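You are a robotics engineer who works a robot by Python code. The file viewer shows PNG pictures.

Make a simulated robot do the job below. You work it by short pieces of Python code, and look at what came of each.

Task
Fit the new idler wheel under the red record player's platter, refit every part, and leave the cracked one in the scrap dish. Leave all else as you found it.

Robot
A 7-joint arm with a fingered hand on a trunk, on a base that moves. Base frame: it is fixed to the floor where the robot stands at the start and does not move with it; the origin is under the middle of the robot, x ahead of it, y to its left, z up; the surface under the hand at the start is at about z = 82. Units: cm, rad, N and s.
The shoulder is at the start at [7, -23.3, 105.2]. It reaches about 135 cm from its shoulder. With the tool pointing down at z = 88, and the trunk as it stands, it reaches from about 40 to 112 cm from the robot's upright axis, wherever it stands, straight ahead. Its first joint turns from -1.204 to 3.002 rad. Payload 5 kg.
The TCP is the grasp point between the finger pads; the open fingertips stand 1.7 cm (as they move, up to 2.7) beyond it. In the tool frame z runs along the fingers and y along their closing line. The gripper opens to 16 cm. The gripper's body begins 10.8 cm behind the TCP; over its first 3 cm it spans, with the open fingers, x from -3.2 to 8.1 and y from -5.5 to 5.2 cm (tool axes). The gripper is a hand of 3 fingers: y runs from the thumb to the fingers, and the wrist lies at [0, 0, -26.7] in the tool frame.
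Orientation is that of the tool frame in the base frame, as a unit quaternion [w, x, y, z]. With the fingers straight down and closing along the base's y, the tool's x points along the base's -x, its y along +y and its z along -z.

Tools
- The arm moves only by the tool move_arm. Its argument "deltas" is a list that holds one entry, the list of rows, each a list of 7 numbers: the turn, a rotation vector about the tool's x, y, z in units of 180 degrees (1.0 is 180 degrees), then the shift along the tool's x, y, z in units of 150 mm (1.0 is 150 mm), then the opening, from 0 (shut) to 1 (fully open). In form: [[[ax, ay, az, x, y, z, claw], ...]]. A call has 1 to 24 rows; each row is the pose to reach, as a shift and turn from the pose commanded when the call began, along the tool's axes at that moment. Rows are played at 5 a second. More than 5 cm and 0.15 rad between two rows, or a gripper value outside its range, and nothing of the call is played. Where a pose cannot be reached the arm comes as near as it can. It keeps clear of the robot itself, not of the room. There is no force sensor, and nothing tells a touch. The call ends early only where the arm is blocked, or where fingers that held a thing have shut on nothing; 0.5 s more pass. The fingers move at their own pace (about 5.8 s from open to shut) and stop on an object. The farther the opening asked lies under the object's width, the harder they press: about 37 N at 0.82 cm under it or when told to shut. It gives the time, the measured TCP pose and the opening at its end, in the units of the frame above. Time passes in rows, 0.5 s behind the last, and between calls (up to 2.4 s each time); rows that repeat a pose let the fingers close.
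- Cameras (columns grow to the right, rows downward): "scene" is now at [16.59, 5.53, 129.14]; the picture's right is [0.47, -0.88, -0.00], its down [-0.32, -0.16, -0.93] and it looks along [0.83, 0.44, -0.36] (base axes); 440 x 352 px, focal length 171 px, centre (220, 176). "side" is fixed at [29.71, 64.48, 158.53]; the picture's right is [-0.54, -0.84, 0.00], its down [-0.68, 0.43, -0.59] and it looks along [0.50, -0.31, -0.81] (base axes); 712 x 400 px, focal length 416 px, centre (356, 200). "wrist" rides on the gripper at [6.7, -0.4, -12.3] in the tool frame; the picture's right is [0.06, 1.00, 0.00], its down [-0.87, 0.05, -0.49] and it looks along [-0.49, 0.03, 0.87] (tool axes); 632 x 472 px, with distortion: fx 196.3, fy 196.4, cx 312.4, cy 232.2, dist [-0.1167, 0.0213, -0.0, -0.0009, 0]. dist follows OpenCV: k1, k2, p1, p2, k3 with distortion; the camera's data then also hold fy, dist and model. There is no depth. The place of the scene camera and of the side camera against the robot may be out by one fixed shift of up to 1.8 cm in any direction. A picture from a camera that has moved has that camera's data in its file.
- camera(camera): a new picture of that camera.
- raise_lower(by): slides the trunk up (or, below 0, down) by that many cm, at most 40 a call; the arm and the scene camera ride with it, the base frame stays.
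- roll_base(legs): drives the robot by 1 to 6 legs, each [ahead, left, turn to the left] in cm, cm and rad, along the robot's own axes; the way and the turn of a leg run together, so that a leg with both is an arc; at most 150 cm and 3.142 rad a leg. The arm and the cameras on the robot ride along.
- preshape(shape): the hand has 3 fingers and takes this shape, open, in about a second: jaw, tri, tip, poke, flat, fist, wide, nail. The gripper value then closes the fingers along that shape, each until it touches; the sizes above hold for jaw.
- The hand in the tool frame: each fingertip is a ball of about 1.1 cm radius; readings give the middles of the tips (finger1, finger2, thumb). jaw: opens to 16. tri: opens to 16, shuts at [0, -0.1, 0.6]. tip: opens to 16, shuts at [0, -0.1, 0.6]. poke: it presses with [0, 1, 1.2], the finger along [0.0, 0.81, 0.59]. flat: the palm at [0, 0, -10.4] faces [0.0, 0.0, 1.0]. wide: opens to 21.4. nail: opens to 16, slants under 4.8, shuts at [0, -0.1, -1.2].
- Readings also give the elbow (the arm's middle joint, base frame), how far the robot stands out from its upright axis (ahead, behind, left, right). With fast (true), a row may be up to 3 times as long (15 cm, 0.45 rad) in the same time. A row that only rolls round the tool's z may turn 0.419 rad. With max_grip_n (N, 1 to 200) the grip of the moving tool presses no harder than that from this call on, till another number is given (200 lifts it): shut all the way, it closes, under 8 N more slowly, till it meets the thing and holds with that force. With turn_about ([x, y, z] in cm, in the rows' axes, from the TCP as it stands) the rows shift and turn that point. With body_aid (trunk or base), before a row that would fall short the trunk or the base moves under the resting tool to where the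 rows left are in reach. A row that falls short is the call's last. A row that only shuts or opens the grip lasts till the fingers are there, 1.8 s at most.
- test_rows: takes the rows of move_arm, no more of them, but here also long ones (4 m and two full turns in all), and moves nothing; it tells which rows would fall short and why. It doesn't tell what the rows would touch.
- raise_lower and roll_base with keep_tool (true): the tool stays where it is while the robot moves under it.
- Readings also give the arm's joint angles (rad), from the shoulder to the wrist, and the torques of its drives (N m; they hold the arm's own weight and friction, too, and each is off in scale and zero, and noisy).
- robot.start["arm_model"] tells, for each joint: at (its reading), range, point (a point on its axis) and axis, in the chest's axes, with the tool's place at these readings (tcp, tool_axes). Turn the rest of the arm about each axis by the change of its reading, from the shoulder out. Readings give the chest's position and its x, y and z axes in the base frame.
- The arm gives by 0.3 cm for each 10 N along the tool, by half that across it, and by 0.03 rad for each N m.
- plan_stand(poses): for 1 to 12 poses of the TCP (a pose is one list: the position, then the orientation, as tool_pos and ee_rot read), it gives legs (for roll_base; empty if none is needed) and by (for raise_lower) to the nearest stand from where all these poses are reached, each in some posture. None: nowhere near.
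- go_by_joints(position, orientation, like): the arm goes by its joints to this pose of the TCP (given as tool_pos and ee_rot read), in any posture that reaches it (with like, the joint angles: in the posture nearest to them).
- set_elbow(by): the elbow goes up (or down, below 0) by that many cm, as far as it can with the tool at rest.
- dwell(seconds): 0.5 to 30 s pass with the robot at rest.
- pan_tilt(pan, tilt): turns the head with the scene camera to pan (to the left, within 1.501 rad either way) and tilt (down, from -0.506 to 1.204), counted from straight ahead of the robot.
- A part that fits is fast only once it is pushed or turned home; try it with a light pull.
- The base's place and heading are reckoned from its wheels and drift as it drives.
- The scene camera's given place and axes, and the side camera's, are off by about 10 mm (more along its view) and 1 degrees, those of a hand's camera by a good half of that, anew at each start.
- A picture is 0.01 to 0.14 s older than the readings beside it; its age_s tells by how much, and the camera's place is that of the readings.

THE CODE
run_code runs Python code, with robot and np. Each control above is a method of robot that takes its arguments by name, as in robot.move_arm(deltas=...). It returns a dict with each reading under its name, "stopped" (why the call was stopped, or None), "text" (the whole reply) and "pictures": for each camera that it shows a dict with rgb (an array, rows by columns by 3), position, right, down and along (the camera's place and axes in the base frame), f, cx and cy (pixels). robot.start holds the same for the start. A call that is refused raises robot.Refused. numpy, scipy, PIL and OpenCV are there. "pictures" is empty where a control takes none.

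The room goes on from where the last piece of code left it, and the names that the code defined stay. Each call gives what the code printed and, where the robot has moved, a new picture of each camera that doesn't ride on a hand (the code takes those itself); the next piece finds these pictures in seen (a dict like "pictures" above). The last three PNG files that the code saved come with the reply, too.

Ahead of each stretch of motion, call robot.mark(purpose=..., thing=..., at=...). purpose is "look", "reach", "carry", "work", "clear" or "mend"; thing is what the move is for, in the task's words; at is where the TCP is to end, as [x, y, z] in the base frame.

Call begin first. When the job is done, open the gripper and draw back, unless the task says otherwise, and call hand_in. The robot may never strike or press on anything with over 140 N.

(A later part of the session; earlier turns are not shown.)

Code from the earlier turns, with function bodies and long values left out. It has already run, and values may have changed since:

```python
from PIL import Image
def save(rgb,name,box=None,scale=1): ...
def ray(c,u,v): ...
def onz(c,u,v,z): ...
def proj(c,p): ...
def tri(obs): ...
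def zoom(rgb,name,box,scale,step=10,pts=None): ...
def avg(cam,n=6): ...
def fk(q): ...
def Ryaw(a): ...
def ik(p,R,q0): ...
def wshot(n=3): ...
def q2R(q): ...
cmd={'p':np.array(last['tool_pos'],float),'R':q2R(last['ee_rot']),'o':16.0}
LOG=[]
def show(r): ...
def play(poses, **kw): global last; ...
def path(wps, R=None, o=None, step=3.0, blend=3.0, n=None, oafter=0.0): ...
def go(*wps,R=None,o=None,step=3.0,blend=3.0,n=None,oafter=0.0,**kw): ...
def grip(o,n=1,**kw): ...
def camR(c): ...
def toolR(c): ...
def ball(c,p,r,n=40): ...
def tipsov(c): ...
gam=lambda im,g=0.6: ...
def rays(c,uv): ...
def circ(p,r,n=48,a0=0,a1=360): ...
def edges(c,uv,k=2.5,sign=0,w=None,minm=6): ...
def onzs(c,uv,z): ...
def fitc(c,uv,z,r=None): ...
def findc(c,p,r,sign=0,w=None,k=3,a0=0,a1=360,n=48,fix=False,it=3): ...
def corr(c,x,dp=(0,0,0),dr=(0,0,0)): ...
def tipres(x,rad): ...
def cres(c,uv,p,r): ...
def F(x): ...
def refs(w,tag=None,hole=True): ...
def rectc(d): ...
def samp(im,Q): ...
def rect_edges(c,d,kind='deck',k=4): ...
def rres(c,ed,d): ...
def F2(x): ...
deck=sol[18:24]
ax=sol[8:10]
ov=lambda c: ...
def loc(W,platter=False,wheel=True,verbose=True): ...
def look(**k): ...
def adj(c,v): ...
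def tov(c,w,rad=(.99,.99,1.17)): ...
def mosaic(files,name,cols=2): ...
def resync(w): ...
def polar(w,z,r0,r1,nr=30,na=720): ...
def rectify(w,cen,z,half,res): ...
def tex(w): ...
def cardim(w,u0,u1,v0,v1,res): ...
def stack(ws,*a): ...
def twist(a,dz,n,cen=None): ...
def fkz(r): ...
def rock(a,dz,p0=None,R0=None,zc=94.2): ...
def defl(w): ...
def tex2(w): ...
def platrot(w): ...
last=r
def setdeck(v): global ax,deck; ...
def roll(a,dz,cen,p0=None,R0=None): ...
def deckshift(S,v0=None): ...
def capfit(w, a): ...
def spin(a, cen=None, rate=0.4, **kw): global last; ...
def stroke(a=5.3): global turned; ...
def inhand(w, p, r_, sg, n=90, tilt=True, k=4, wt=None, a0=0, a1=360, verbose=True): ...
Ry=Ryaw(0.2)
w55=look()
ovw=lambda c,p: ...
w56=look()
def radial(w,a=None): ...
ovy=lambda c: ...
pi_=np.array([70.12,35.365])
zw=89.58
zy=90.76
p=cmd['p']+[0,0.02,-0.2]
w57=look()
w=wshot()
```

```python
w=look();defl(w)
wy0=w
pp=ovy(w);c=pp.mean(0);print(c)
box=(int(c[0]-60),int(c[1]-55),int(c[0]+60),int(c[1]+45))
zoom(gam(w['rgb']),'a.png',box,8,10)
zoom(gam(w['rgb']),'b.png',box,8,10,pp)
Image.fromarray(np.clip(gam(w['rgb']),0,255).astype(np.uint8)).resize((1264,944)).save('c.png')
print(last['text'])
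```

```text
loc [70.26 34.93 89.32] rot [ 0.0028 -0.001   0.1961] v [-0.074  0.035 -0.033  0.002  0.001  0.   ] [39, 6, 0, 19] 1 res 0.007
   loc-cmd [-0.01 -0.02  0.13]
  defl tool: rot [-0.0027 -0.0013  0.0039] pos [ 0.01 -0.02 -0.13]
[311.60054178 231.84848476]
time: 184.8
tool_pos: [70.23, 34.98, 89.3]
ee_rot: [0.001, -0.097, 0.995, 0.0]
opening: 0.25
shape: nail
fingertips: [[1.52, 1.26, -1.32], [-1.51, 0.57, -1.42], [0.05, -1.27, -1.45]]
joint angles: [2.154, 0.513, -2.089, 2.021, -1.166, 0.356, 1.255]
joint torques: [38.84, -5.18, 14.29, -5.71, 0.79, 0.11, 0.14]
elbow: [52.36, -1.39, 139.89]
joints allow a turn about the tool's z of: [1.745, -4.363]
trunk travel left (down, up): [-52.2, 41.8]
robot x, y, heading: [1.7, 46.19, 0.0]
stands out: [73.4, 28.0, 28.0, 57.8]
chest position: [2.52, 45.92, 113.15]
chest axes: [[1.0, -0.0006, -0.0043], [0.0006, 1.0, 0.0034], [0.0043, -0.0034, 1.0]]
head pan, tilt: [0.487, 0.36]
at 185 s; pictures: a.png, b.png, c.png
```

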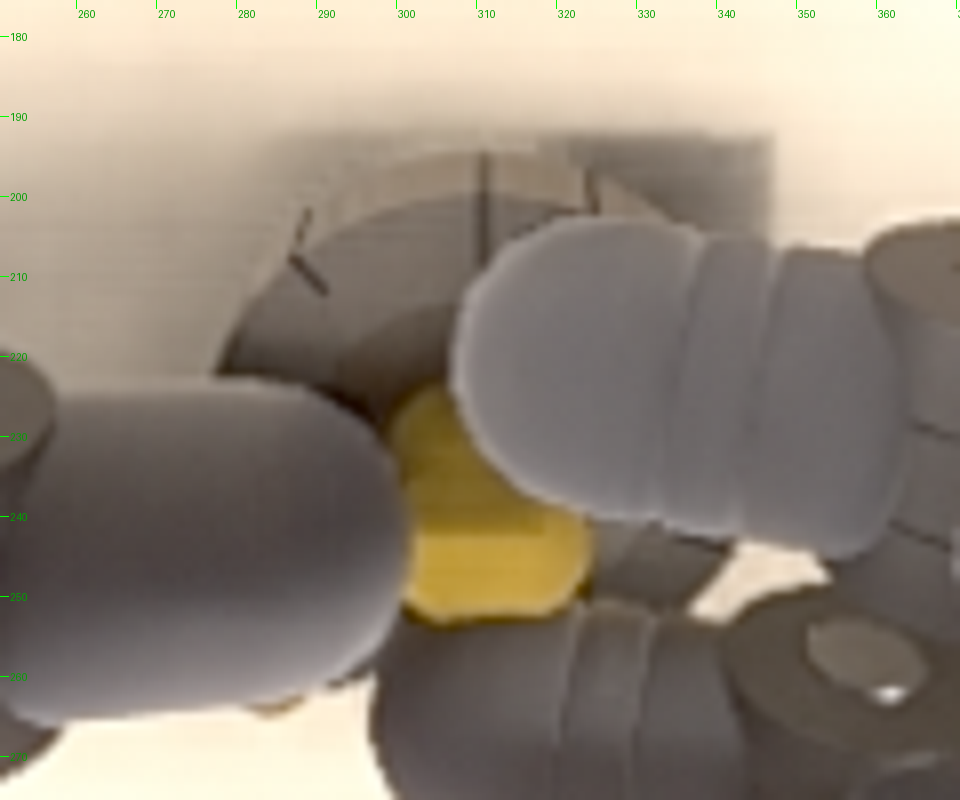

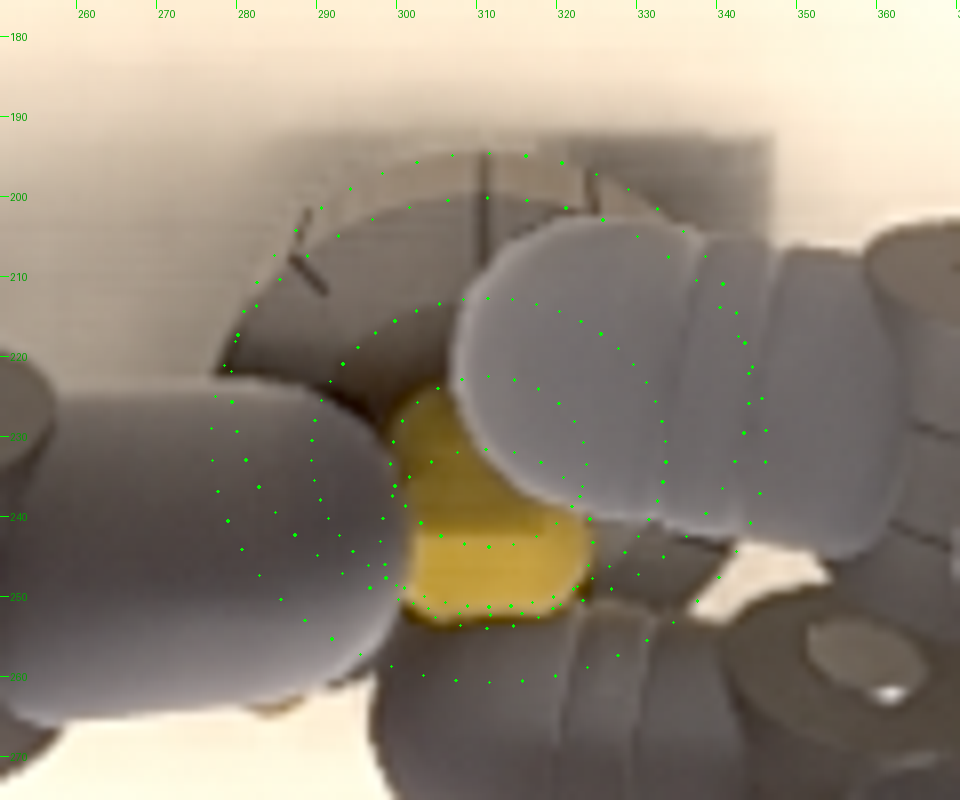

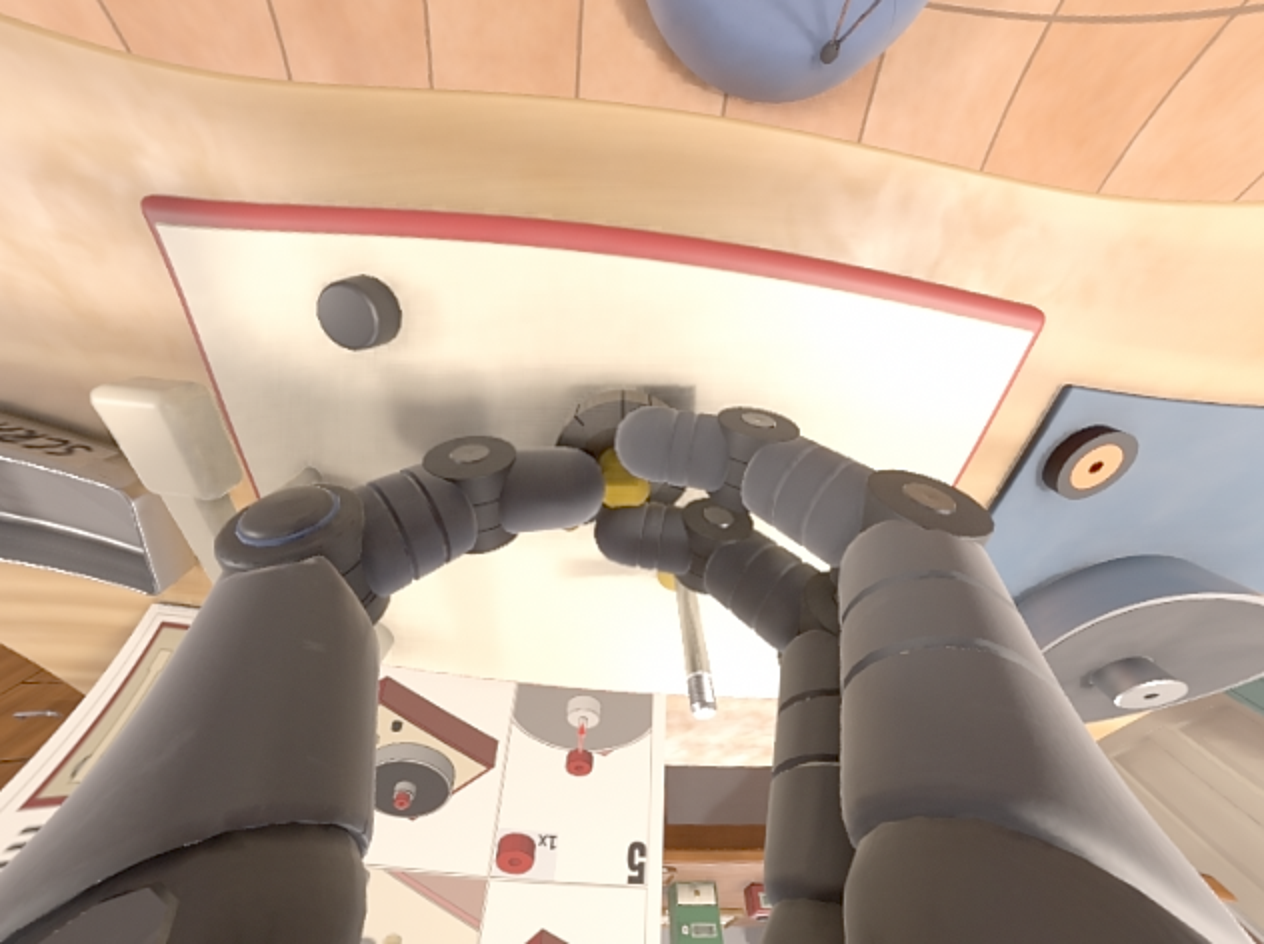

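```python
yP0=cmd['p'].copy()
robot.mark(purpose='work',thing='yellow cap',at=[float(x) for x in yP0+[0,0,3]])
r=go(yP0+[0,0,0.5],n=3)
w=look();defl(w);wy1=w
pp=ovy(w)
zoom(gam(w['rgb']),'b.png',box,8,10,pp)
print(last['joint torques'],last['fingertips'])
```

```text
t 185.9 stop None tcp [70.15, 35.09, 89.53] cmd [70.26 34.95 89.69] q [0.001, -0.097, 0.995, 0.0] open 0.1 tips [[1.49, 1.21, -1.23], [-1.51, 0.57, -1.42], [0.0, -1.32, -1.41]]
   j [2.157, 0.513, -2.086, 2.021, -1.169, 0.358, 1.255] tq [41.75, -5.02, 16.9, -8.08, 0.98, 0.26, 0.19] chest [2.56, 45.9, 113.15]
loc [70.26 34.93 89.51] rot [ 0.0023 -0.0013  0.1968] v [-0.144  0.008 -0.065  0.001  0.     0.001] [40, 11, 0, 9] 1 res 0.006
   loc-cmd [-0.   -0.03 -0.19]
  defl tool: rot [-0.0022 -0.0015  0.0032] pos [ 0.01 -0.02  0.19]
[41.75, -5.02, 16.9, -8.08, 0.98, 0.26, 0.19] [[1.49, 1.21, -1.23], [-1.51, 0.57, -1.42], [0.0, -1.32, -1.41]]
at 186 s; pictures: scene, side, b.png
```

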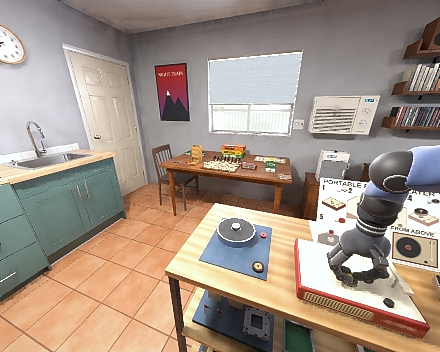

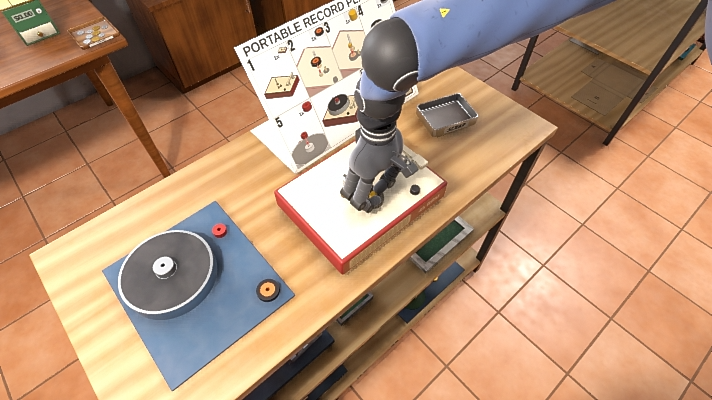

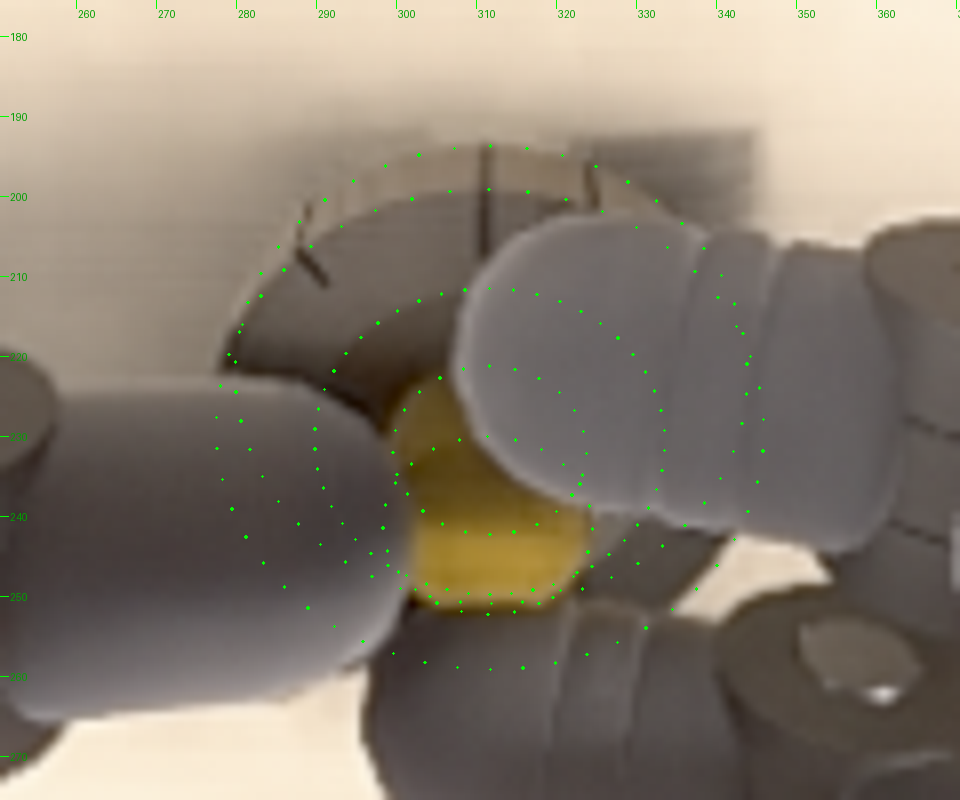

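```python
r=go(yP0+[0,0,0.85],n=2)
w=look();defl(w);wy2=w
pp=ovy(w)
zoom(gam(w['rgb']),'b.png',box,8,10,pp)
print(last['joint torques'],last['fingertips'])
```

```text
t 186.8 stop None tcp [70.19, 34.8, 90.03] cmd [70.26 34.95 90.04] q [0.002, -0.097, 0.995, 0.0] open 0.0 tips [[1.43, 0.4, -1.46], [-1.49, 0.24, -1.45], [0.03, -1.02, -1.39]]
   j [2.162, 0.515, -2.084, 2.021, -1.175, 0.365, 1.251] tq [39.66, -5.94, 18.4, -6.25, 2.51, 0.4, 0.21] chest [2.57, 45.72, 113.21]
loc [70.26 34.77 90.01] rot [ 0.0019 -0.0027  0.1964] v [-0.028 -0.043  0.083  0.003  0.001  0.001] [40, 12, 0, 9] 1 res 0.007
   loc-cmd [-0.   -0.18 -0.03]
  defl tool: rot [-0.0016 -0.0029  0.0036] pos [ 0.04 -0.18  0.03]
[39.66, -5.94, 18.4, -6.25, 2.51, 0.4, 0.21] [[1.43, 0.4, -1.46], [-1.49, 0.24, -1.45], [0.03, -1.02, -1.39]]
at 187 s; pictures: scene, side, b.png
```

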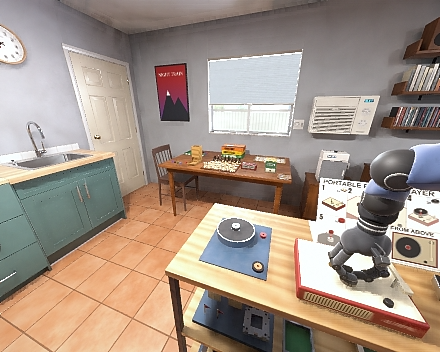

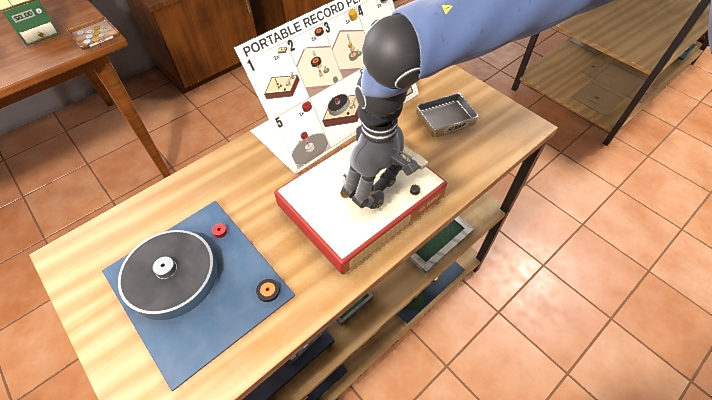

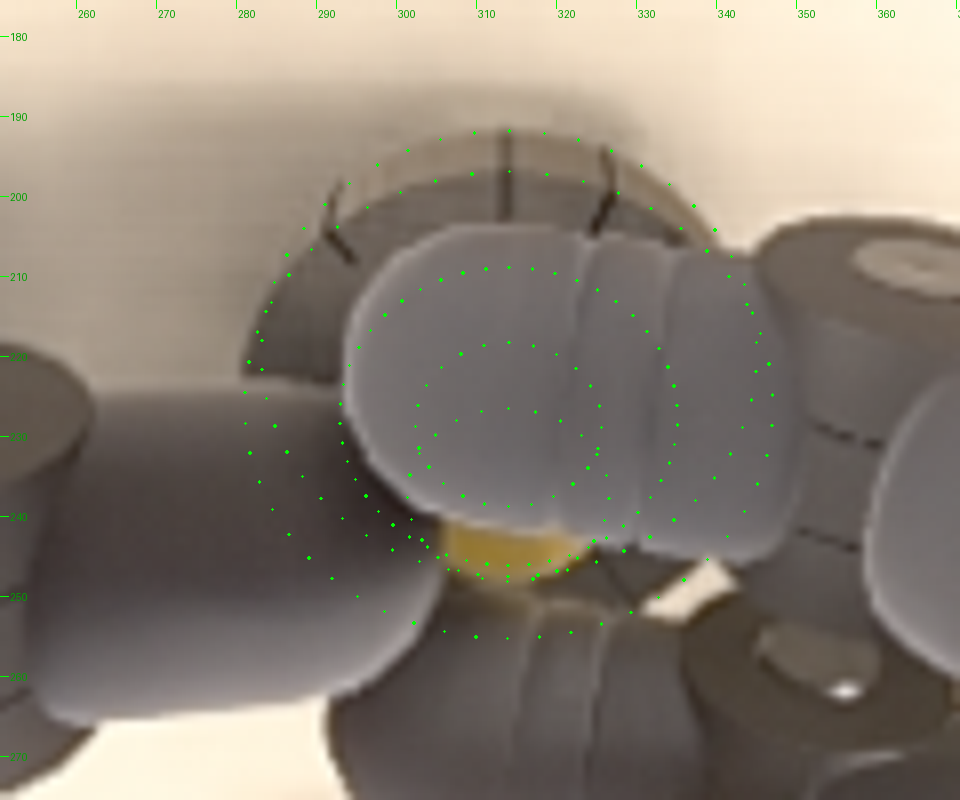

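```python
seen_sh=None
for i,(p,r_) in enumerate(LOG):
    print(i,r_['time'],r_.get('shape'),p.round(2),r_['tool_pos'],r_['opening'],r_['fingertips'],r_['joint torques'][0]) if (i<32 or i>len(LOG)-16) else None
S=avg('side',8)
zoom(S['rgb'],'a.png',(255,0,405,110),7,0)
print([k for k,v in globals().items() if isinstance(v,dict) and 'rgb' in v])
```

```text
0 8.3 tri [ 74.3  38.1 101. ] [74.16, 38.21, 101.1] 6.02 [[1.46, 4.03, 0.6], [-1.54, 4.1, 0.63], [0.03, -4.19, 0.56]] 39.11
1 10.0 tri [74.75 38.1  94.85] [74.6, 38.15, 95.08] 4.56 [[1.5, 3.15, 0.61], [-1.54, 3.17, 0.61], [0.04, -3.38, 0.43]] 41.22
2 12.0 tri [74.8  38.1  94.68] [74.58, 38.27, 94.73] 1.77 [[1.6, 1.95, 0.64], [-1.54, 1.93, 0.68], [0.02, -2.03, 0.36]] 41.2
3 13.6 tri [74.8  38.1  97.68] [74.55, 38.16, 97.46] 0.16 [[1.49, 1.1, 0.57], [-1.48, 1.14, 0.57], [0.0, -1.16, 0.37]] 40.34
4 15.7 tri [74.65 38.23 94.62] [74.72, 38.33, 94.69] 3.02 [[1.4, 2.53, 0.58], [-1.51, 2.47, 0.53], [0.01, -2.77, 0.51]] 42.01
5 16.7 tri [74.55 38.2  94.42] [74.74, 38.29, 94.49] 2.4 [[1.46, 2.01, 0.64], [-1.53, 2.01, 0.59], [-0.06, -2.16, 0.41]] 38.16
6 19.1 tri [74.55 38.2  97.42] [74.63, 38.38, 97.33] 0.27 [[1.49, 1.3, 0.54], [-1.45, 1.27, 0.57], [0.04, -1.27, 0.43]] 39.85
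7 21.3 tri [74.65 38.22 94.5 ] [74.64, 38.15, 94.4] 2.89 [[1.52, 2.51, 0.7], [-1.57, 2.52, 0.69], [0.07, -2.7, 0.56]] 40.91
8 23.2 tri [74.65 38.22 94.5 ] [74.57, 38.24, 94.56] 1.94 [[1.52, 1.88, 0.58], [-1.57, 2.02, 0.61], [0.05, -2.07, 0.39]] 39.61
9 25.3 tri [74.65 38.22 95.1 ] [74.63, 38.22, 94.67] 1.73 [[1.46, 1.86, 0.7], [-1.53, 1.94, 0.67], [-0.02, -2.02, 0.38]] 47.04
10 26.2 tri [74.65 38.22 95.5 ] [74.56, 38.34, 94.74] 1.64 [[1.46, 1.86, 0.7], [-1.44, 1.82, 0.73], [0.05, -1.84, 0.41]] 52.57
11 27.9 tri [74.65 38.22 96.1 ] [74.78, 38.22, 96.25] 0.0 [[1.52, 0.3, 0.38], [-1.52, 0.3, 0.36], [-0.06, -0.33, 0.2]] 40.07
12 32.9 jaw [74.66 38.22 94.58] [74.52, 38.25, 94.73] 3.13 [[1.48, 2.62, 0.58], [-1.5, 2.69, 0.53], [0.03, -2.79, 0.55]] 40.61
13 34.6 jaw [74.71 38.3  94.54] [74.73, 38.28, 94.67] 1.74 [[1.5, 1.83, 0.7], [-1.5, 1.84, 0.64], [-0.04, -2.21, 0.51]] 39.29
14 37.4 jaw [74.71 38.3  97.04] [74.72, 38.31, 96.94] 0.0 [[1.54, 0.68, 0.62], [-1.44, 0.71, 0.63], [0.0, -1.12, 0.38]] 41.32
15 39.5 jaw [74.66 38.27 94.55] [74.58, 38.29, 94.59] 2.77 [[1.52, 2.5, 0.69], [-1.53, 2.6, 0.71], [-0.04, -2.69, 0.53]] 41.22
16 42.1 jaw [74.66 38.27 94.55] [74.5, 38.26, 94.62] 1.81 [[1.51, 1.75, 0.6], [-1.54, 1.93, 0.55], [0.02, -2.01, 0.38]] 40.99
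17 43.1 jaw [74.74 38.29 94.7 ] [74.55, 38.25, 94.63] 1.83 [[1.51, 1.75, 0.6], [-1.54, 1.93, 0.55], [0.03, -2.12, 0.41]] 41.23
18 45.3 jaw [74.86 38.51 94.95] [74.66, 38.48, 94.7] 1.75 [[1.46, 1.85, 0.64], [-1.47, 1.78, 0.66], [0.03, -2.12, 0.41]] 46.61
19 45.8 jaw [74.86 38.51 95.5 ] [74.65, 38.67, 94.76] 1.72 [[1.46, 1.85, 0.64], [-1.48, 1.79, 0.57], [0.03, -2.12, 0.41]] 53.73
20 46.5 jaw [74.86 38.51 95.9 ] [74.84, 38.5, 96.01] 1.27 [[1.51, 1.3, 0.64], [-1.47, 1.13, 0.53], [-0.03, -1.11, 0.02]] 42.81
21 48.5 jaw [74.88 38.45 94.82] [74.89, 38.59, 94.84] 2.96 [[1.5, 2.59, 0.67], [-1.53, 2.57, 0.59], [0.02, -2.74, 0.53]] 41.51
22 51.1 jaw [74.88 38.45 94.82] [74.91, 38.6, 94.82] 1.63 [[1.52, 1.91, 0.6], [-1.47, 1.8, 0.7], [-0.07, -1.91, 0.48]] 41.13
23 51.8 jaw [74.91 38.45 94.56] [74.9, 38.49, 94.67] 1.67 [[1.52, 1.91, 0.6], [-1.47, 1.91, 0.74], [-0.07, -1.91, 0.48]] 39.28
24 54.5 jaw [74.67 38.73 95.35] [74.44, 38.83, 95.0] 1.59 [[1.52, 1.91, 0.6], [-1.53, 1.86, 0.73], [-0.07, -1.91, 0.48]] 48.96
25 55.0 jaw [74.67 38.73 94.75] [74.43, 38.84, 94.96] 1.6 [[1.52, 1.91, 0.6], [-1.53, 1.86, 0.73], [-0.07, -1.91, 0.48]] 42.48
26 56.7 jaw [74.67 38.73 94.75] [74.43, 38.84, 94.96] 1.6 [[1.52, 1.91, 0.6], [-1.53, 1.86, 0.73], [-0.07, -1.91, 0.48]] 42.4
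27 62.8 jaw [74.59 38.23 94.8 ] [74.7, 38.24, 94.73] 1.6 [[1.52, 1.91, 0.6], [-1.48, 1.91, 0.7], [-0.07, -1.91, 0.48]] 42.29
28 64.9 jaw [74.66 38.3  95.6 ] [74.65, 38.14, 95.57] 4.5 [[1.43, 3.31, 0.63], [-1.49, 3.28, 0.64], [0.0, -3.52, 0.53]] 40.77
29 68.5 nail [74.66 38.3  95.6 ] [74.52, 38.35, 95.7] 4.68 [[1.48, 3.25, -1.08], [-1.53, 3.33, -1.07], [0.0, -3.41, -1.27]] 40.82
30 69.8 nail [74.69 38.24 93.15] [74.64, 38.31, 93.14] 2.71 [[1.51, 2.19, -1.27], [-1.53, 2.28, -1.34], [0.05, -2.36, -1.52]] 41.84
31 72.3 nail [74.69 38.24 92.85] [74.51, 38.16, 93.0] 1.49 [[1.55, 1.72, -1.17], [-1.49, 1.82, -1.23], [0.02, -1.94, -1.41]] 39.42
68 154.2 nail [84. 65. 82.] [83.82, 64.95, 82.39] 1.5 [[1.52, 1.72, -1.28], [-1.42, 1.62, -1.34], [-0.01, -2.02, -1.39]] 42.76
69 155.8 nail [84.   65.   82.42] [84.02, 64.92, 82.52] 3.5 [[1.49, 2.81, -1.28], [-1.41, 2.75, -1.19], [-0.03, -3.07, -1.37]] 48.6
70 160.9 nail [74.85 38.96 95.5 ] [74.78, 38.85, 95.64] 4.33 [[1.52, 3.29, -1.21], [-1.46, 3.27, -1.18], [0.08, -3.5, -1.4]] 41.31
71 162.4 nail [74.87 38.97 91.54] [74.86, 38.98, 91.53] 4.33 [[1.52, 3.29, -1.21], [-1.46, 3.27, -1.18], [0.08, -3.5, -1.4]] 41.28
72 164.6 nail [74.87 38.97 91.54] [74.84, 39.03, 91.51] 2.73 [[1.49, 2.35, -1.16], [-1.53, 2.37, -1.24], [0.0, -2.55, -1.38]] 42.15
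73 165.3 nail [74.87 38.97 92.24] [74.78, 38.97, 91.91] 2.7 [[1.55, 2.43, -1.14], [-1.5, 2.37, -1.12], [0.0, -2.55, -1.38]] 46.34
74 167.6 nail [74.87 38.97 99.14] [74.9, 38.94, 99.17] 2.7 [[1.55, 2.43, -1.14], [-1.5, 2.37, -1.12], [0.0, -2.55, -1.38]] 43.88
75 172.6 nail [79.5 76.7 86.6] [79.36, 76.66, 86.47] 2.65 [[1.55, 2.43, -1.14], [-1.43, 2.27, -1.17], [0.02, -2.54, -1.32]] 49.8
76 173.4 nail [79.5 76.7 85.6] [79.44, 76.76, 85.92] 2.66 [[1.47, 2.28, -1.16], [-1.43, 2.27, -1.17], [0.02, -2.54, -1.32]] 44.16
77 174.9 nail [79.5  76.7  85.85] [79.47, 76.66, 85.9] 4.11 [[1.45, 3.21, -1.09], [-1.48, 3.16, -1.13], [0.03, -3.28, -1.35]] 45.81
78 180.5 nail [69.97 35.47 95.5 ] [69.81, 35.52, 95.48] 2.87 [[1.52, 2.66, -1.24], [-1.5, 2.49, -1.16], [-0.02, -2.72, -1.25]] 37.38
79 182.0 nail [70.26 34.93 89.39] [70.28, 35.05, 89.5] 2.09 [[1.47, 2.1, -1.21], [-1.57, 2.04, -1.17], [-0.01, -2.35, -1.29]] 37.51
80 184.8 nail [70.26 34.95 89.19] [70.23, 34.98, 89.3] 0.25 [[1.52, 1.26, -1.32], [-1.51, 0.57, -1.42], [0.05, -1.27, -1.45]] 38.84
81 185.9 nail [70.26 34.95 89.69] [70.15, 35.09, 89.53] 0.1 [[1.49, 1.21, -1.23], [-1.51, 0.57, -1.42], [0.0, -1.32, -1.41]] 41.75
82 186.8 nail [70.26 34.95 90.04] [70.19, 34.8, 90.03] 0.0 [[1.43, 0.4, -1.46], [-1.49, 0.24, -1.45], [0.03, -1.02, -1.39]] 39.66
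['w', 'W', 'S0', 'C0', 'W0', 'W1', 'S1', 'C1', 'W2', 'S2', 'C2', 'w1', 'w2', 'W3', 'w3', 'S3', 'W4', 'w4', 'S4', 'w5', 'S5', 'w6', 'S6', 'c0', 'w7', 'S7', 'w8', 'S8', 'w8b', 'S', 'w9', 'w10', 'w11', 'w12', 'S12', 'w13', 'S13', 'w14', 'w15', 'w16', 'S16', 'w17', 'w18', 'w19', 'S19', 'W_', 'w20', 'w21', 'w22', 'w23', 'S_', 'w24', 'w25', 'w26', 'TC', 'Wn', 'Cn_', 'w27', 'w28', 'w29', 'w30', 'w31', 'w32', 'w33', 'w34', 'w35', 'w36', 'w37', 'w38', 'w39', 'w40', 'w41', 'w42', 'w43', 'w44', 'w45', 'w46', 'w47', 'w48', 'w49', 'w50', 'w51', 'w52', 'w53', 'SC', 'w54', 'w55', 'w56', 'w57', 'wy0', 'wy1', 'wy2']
at 187 s; pictures: a.png
```

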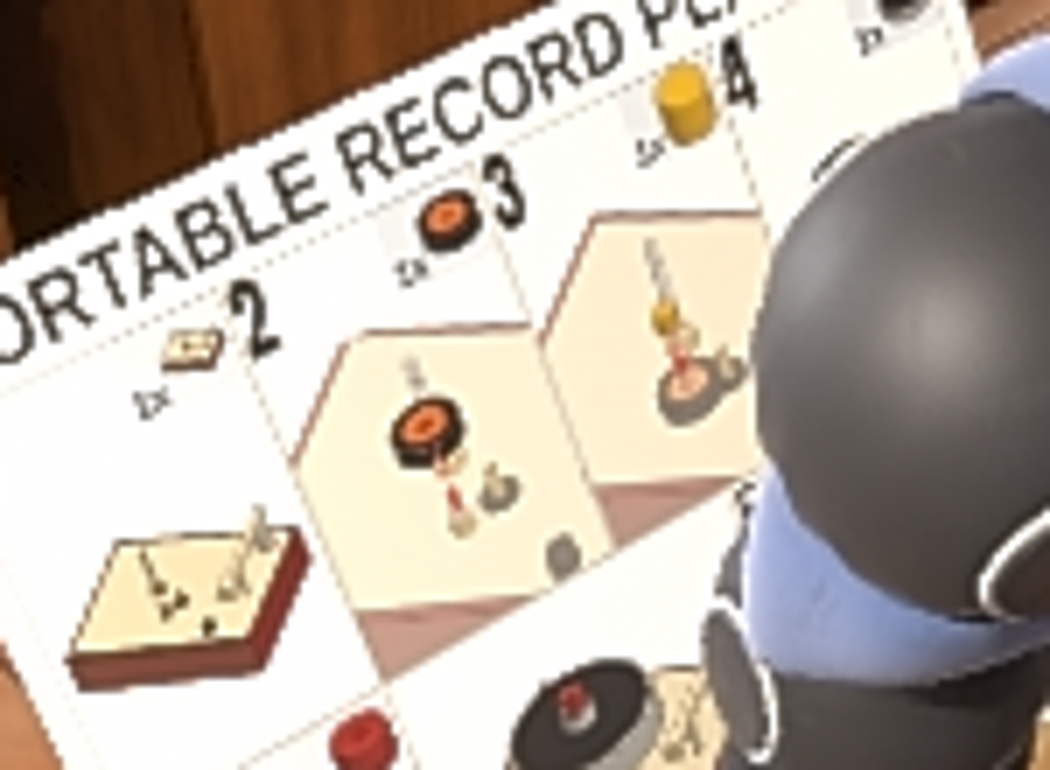

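```python
for i,(p,r_) in enumerate(LOG):
    if 30<=i<68: print(i,r_['time'],r_.get('shape'),p.round(2),r_['tool_pos'],r_['opening'],r_['fingertips'],r_['joint torques'][0],r_['joint torques'][6])
ims=[]
for k in ['w3','w5','w9','w12','w56','w57']:
    a=np.clip(gam(globals()[k]['rgb']),0,255).astype(np.uint8)[150:310,220:420]
    ims.append(np.array(Image.fromarray(a).resize((600,480),Image.BICUBIC)))
Image.fromarray(np.vstack([np.hstack(ims[:3]),np.hstack(ims[3:])])).save('a.png')
print(deck)
```

```text
30 69.8 nail [74.69 38.24 93.15] [74.64, 38.31, 93.14] 2.71 [[1.51, 2.19, -1.27], [-1.53, 2.28, -1.34], [0.05, -2.36, -1.52]] 41.84 0.13
31 72.3 nail [74.69 38.24 92.85] [74.51, 38.16, 93.0] 1.49 [[1.55, 1.72, -1.17], [-1.49, 1.82, -1.23], [0.02, -1.94, -1.41]] 39.42 0.29
32 75.0 nail [74.72 38.32 92.5 ] [74.62, 38.33, 92.85] 2.72 [[1.53, 2.39, -1.18], [-1.48, 2.36, -1.34], [-0.02, -2.41, -1.5]] 36.58 0.19
33 77.6 nail [74.72 38.32 92.5 ] [74.62, 38.33, 92.84] 1.93 [[1.47, 2.32, -1.07], [-1.48, 1.61, -1.32], [0.11, -2.02, -1.64]] 37.05 0.2
34 78.4 nail [74.72 38.3  93.45] [74.59, 38.3, 92.98] 1.65 [[1.59, 2.28, -0.99], [-1.49, 1.56, -1.18], [-0.03, -1.93, -1.42]] 50.48 0.37
35 78.9 nail [74.72 38.3  93.8 ] [74.59, 38.3, 93.03] 1.51 [[1.59, 2.28, -0.99], [-1.52, 1.62, -1.1], [0.04, -1.92, -1.43]] 54.1 0.3
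36 79.6 nail [74.72 38.3  94.1 ] [74.55, 38.25, 93.27] 1.36 [[1.45, 2.25, -0.91], [-1.52, 1.62, -1.1], [0.02, -2.05, -1.27]] 57.01 0.16
37 80.5 nail [74.72 38.3  94.4 ] [74.65, 38.43, 93.6] 1.33 [[1.45, 2.25, -0.91], [-1.53, 1.45, -1.11], [0.02, -2.05, -1.27]] 56.92 0.28
38 81.8 nail [74.72 38.3  93.  ] [74.62, 38.39, 93.23] 1.28 [[1.45, 2.25, -0.91], [-1.53, 1.63, -1.01], [0.02, -1.87, -1.23]] 52.49 0.37
39 83.7 nail [74.78 38.4  93.15] [74.67, 38.63, 93.21] 3.14 [[1.55, 2.61, -1.15], [-1.49, 2.6, -1.23], [0.01, -2.69, -1.26]] 42.08 0.06
40 87.5 nail [74.81 38.33 92.73] [74.69, 38.23, 92.91] 1.57 [[1.42, 1.76, -1.27], [-1.49, 1.8, -1.23], [-0.09, -2.15, -1.28]] 39.09 0.04
41 88.3 nail [74.81 38.43 93.3 ] [74.78, 38.37, 93.1] 1.46 [[1.46, 1.84, -1.09], [-1.44, 2.01, -1.09], [-0.09, -2.15, -1.28]] 43.64 0.18
42 89.1 nail [74.81 38.23 93.71] [74.81, 38.2, 93.15] 1.38 [[1.59, 2.02, -0.98], [-1.55, 2.07, -0.99], [-0.1, -2.07, -1.31]] 52.35 0.31
43 93.3 nail [74.81 38.19 93.76] [74.69, 38.3, 93.49] 1.36 [[1.53, 2.05, -0.9], [-1.55, 2.07, -0.99], [0.06, -2.17, -1.19]] 47.62 0.3
44 97.1 nail [74.81 38.48 93.2 ] [74.76, 38.34, 93.17] 3.25 [[1.48, 2.73, -1.11], [-1.51, 2.72, -1.14], [0.01, -2.72, -1.27]] 41.4 0.1
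45 99.9 nail [74.77 38.52 93.16] [74.67, 38.61, 93.28] 1.71 [[1.55, 1.7, -1.31], [-1.44, 1.89, -1.31], [-0.07, -1.98, -1.47]] 40.55 0.31
46 102.9 nail [74.79 38.52 92.71] [74.77, 38.5, 92.95] 1.49 [[1.5, 1.59, -1.34], [-1.53, 1.59, -1.29], [-0.03, -1.96, -1.48]] 40.15 0.22
47 103.6 nail [74.79 38.52 94.7 ] [74.67, 38.46, 93.65] 1.01 [[1.51, 1.61, -1.1], [-1.52, 1.67, -0.99], [0.06, -1.83, -1.29]] 58.0 0.24
48 104.9 nail [74.79 38.52 92.9 ] [74.8, 38.9, 93.04] 1.06 [[1.54, 1.67, -1.11], [-1.52, 1.67, -0.99], [0.06, -1.81, -1.35]] 42.26 0.27
49 107.2 nail [74.8  38.85 93.15] [74.71, 38.83, 93.21] 3.11 [[1.49, 2.6, -1.08], [-1.5, 2.59, -1.24], [0.02, -2.75, -1.31]] 42.15 0.18
50 110.1 nail [74.88 38.96 93.1 ] [74.78, 38.79, 93.13] 1.56 [[1.47, 1.92, -1.19], [-1.44, 1.77, -1.21], [0.06, -1.92, -1.37]] 43.35 0.32
51 111.3 nail [74.81 38.94 93.45] [74.62, 38.79, 93.23] 1.4 [[1.53, 1.8, -1.06], [-1.48, 1.81, -1.04], [0.06, -1.92, -1.37]] 47.85 0.5
52 114.2 nail [74.61 39.16 93.45] [74.65, 39.22, 93.27] 1.44 [[1.53, 1.8, -1.06], [-1.52, 1.76, -1.02], [0.07, -2.05, -1.39]] 42.85 0.19
53 114.9 nail [74.61 39.16 93.25] [74.63, 39.16, 93.34] 1.96 [[1.46, 2.09, -1.07], [-1.48, 1.94, -1.09], [0.02, -2.31, -1.27]] 38.48 0.18
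54 118.7 nail [74.67 38.99 93.25] [74.52, 39.04, 93.21] 3.43 [[1.52, 2.77, -1.15], [-1.58, 2.88, -1.07], [-0.03, -2.93, -1.32]] 42.15 0.19
55 120.6 nail [74.67 38.99 93.25] [74.72, 38.99, 93.19] 1.67 [[1.48, 1.85, -1.22], [-1.51, 1.68, -1.16], [-0.05, -2.04, -1.35]] 42.29 0.25
56 121.1 nail [74.67 38.99 93.55] [74.61, 39.02, 93.28] 1.61 [[1.48, 1.85, -1.22], [-1.52, 1.82, -1.19], [-0.05, -2.04, -1.35]] 45.85 0.14
57 124.6 nail [74.61 39.16 93.55] [74.66, 39.19, 93.39] 1.53 [[1.5, 1.76, -1.18], [-1.45, 1.7, -1.26], [-0.05, -2.04, -1.35]] 41.37 0.27
58 126.6 nail [74.61 39.16 93.23] [74.54, 39.14, 93.35] 3.09 [[1.53, 2.77, -1.2], [-1.5, 2.7, -1.08], [0.02, -2.88, -1.29]] 38.35 0.19
59 130.2 nail [74.67 38.99 93.23] [74.53, 38.83, 93.3] 3.1 [[1.53, 2.77, -1.2], [-1.5, 2.7, -1.08], [0.02, -2.88, -1.29]] 41.92 0.17
60 132.5 nail [74.67 38.99 93.63] [74.6, 38.98, 93.35] 1.47 [[1.52, 1.91, -1.1], [-1.57, 1.7, -1.05], [0.04, -2.01, -1.26]] 47.97 0.21
61 136.0 nail [74.61 39.16 93.63] [74.53, 39.08, 93.41] 1.39 [[1.52, 1.91, -1.1], [-1.44, 1.64, -1.15], [0.04, -2.01, -1.26]] 43.42 0.15
62 137.7 nail [74.61 39.16 93.36] [74.46, 38.95, 93.25] 3.31 [[1.57, 2.72, -1.1], [-1.59, 2.67, -1.24], [0.0, -2.76, -1.36]] 39.69 0.28
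63 141.3 nail [74.67 38.99 93.36] [74.53, 38.87, 93.37] 3.31 [[1.57, 2.72, -1.1], [-1.59, 2.67, -1.24], [0.0, -2.76, -1.36]] 41.12 0.24
64 143.4 nail [74.67 38.99 93.76] [74.57, 38.92, 93.4] 1.47 [[1.5, 1.89, -1.12], [-1.47, 1.71, -1.1], [0.0, -2.03, -1.41]] 47.92 0.24
65 146.9 nail [74.61 39.16 93.76] [74.55, 39.11, 93.77] 1.43 [[1.49, 1.76, -1.2], [-1.48, 1.62, -1.24], [0.0, -2.03, -1.41]] 38.52 0.24
66 147.6 nail [74.61 39.16 95.26] [74.47, 39.18, 95.39] 1.41 [[1.49, 1.76, -1.2], [-1.48, 1.62, -1.24], [0.06, -1.95, -1.34]] 38.34 0.19
67 152.7 nail [84.  65.  86.5] [83.93, 65.01, 86.39] 1.41 [[1.49, 1.76, -1.2], [-1.48, 1.62, -1.24], [-0.01, -2.02, -1.39]] 49.24 0.38
[74.89608873 35.13153135  0.14682781 10.65086933 14.15539598 88.05164654]
at 187 s; pictures: a.png
```

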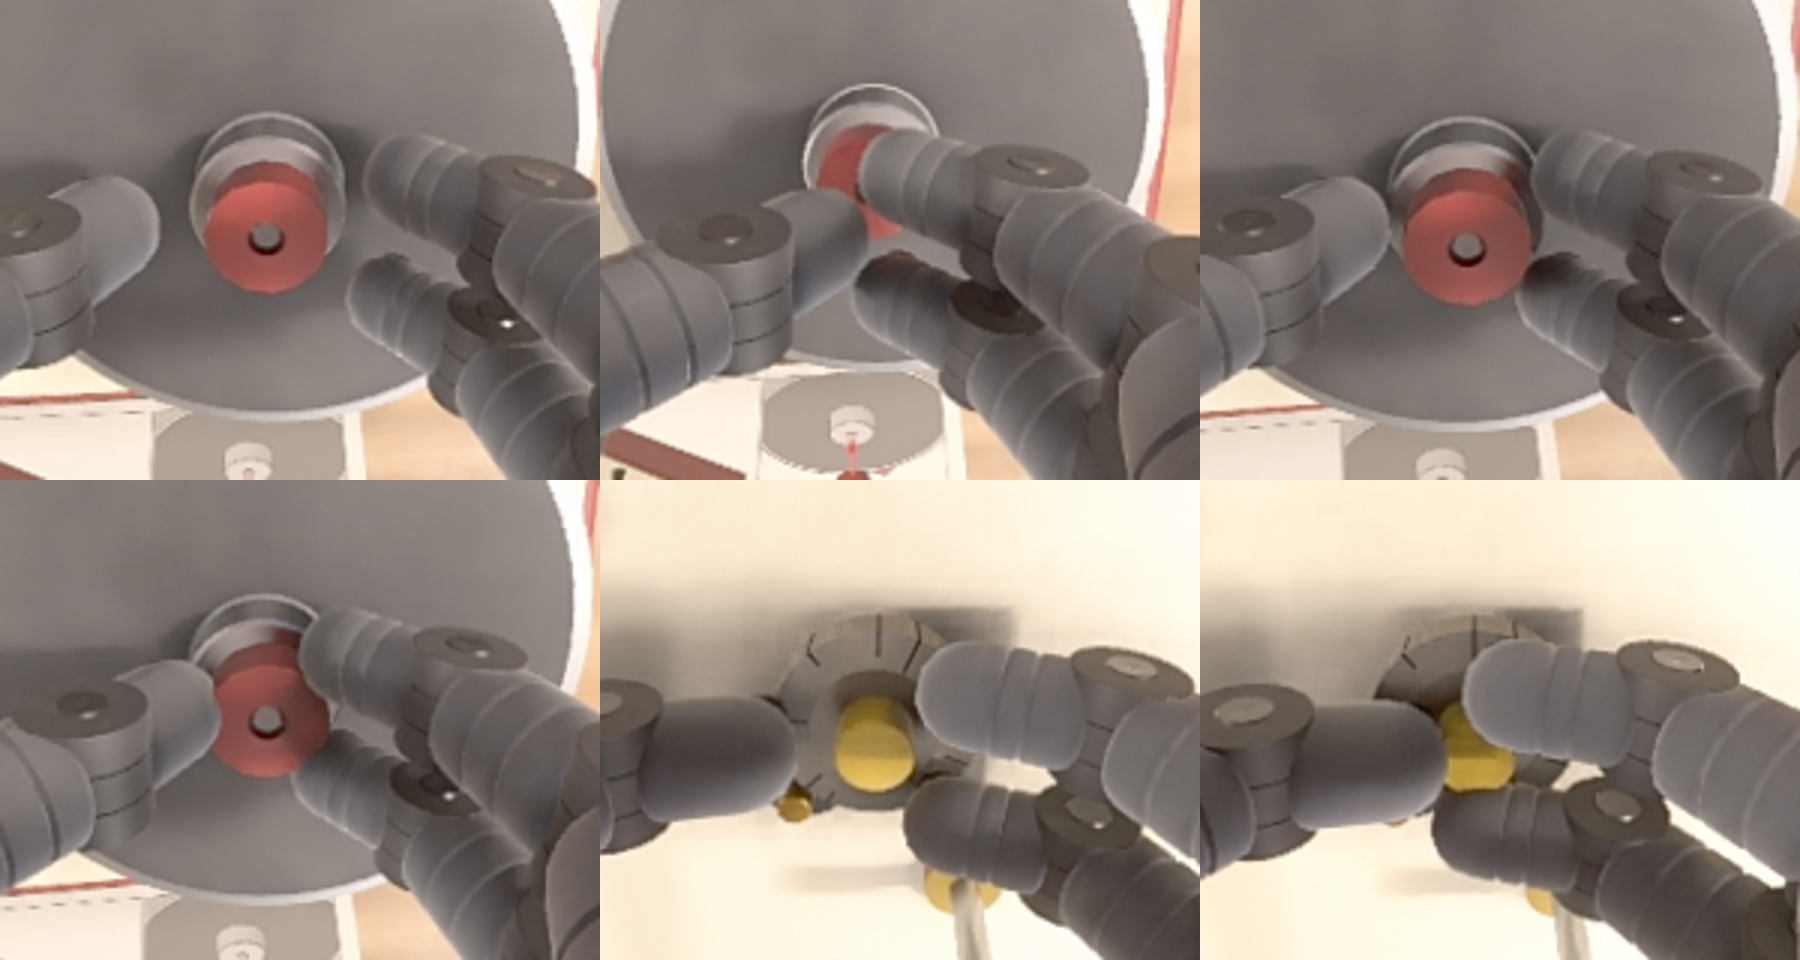

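```python
capT=np.array([0.78,-0.10,0])
yP=np.r_[pi_,89.3]-Ry@capT+np.array([0,0.02,0])
print(yP)
robot.mark(purpose='mend',thing='yellow cap',at=[float(x) for x in yP])
grip(2.0,1)
r=go(yP,n=4)
w=look();defl(w);wy3=w
print('cap in tool',w['Rt'].T@(np.r_[pi_,zy]-w['tcpc']))
zoom(gam(w['rgb']),'b.png',box,8,10,ovy(w))
```

```text
[70.864585   35.63796874 89.3       ]
t 188.8 stop None tcp [70.14, 34.95, 90.03] cmd [70.26 34.95 90.04] q [0.002, -0.097, 0.995, -0.001] open 2.04 tips [[1.46, 2.09, -1.22], [-1.51, 2.01, -1.26], [0.04, -2.24, -1.27]]
   j [2.162, 0.515, -2.084, 2.021, -1.175, 0.365, 1.251] tq [39.7, -4.69, 14.0, -5.95, 0.32, -0.06, 0.27] chest [2.53, 45.79, 113.14]
t 190.0 stop None tcp [70.89, 35.58, 89.32] cmd [70.86 35.64 89.3 ] q [0.001, -0.097, 0.995, -0.001] open 2.04 tips [[1.52, 2.0, -1.2], [-1.51, 2.01, -1.26], [0.04, -2.24, -1.27]]
   j [2.149, 0.501, -2.082, 2.002, -1.171, 0.36, 1.25] tq [37.47, -4.8, 13.1, -6.79, 0.3, -0.33, 0.2] chest [2.5, 45.79, 113.15]
loc [70.83 35.52 89.46] rot [ 0.0014 -0.0031  0.1975] v [-0.199 -0.041  0.086  0.002  0.001 -0.001] [40, 12, 0, 10] 1 res 0.007
   loc-cmd [-0.04 -0.12  0.16]
  defl tool: rot [-0.001  -0.0032  0.0025] pos [ 0.06 -0.11 -0.16]
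cap in tool [ 0.72131517 -0.01234426 -1.30323183]
at 190 s; pictures: scene, side, b.png
```

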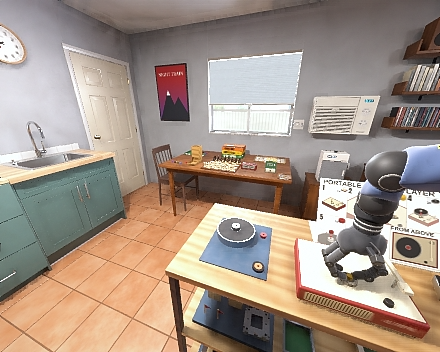

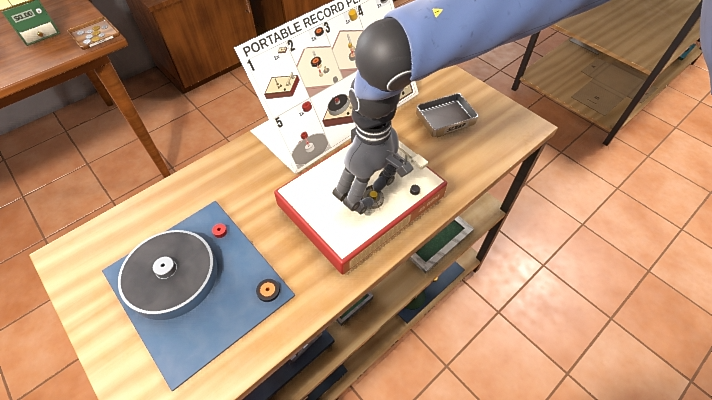

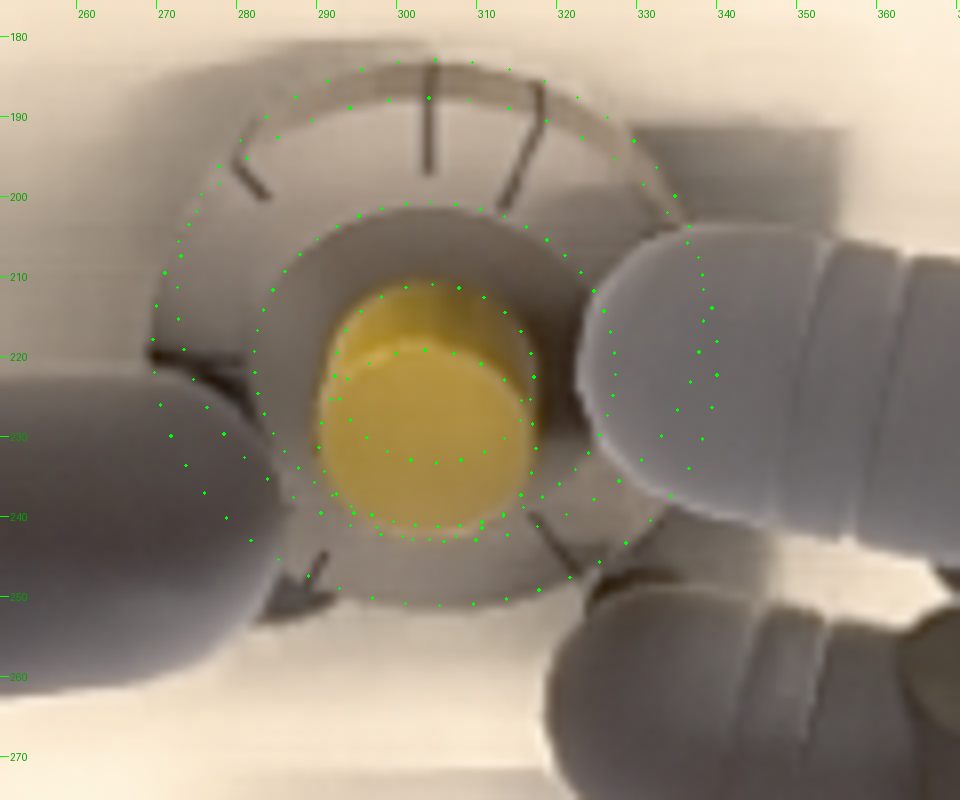

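```python
yP=cmd['p']+np.array([0.02,0.06,-0.13])
robot.mark(purpose='reach',thing='yellow cap',at=[float(x) for x in yP])
r=play([(yP,Ry,0)]*7,max_grip_n=30)
w=look();defl(w);wy4=w
print('cap in tool',w['Rt'].T@(np.r_[pi_,zy]-w['tcpc']))
zoom(gam(w['rgb']),'b.png',box,8,10,ovy(w))
```

```text
t 191.9 stop None tcp [70.87, 35.61, 89.34] cmd [70.88 35.7  89.17] q [-0.001, -0.097, 0.995, 0.002] open 0.38 tips [[1.45, 1.46, -1.3], [-1.49, 0.18, -1.82], [-0.02, -1.36, -1.45]]
   j [2.145, 0.503, -2.082, 2.0, -1.169, 0.361, 1.246] tq [37.8, -5.17, 13.21, -4.07, 0.59, 1.1, 0.23] chest [2.54, 45.78, 113.15]
loc [70.94 35.55 89.41] rot [ 0.0077 -0.0011  0.1974] v [ 0.034 -0.031  0.011  0.001 -0.001 -0.   ] [40, 12, 2, 18] 1 res 0.009
   loc-cmd [ 0.05 -0.15  0.24]
  defl tool: rot [-0.0076 -0.0018  0.0026] pos [-0.02 -0.16 -0.24]
cap in tool [ 0.83501282 -0.00767217 -1.35329977]
at 192 s; pictures: scene, side, b.png
```

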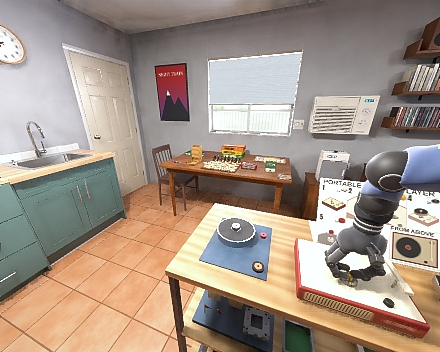

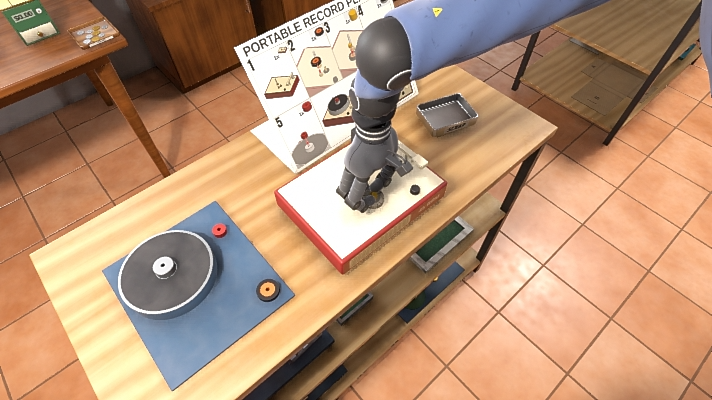

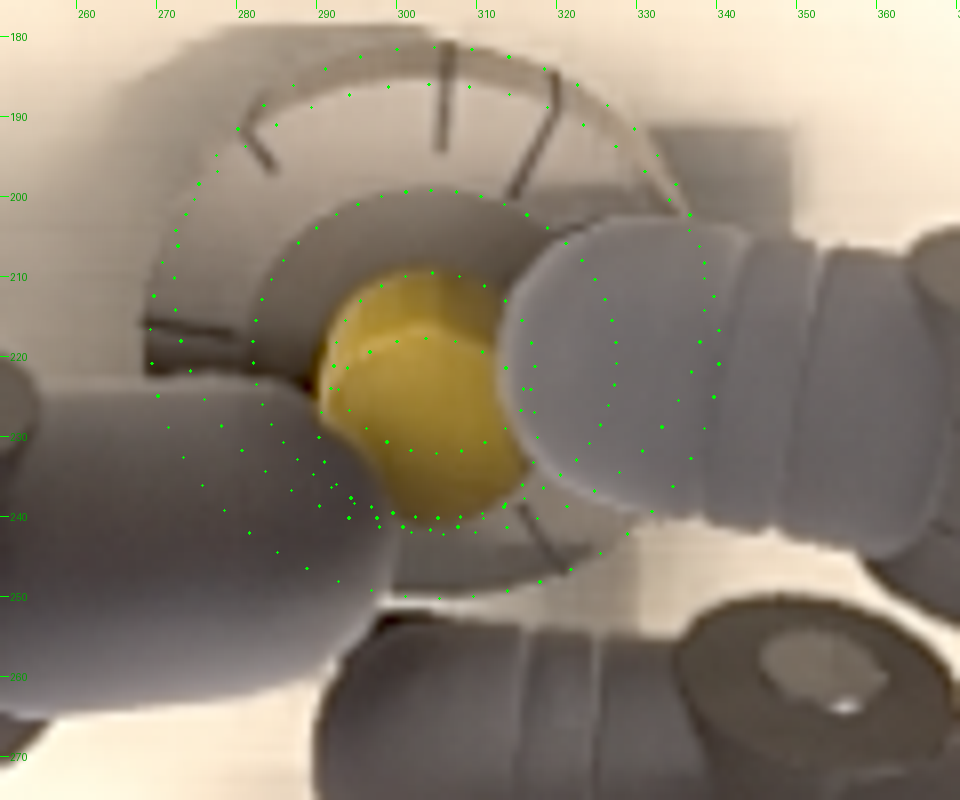

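```python
yP=cmd['p']+np.array([0.01,-0.06,0])
robot.mark(purpose='work',thing='yellow cap',at=[float(x) for x in yP+[0,0,3]])
r=go(yP+[0,0,0.85],n=4)
w=look();defl(w);wy5=w
print('cap in tool',w['Rt'].T@(np.r_[pi_,zy]-w['tcpc']))
zoom(gam(w['rgb']),'b.png',box,8,10,ovy(w))
```

```text
t 193.0 stop None tcp [70.81, 35.5, 89.96] cmd [70.89 35.64 90.02] q [0.002, -0.097, 0.995, -0.002] open 0.22 tips [[1.51, 1.53, -1.1], [-1.49, 0.18, -1.82], [-0.03, -1.28, -1.41]]
   j [2.161, 0.499, -2.087, 2.002, -1.168, 0.37, 1.25] tq [40.3, -4.37, 15.44, -6.97, 0.6, 0.35, 0.28] chest [2.55, 45.79, 113.15]
loc [70.87 35.49 89.95] rot [ 0.0019 -0.0029  0.1974] v [-0.039 -0.129 -0.061  0.002  0.001 -0.001] [40, 12, 1, 16] 1 res 0.01
   loc-cmd [-0.02 -0.15 -0.07]
  defl tool: rot [-0.0016 -0.0031  0.0026] pos [ 0.05 -0.14  0.07]
cap in tool [ 0.76038101  0.02766924 -0.81635251]
at 193 s; pictures: scene, side, b.png
```

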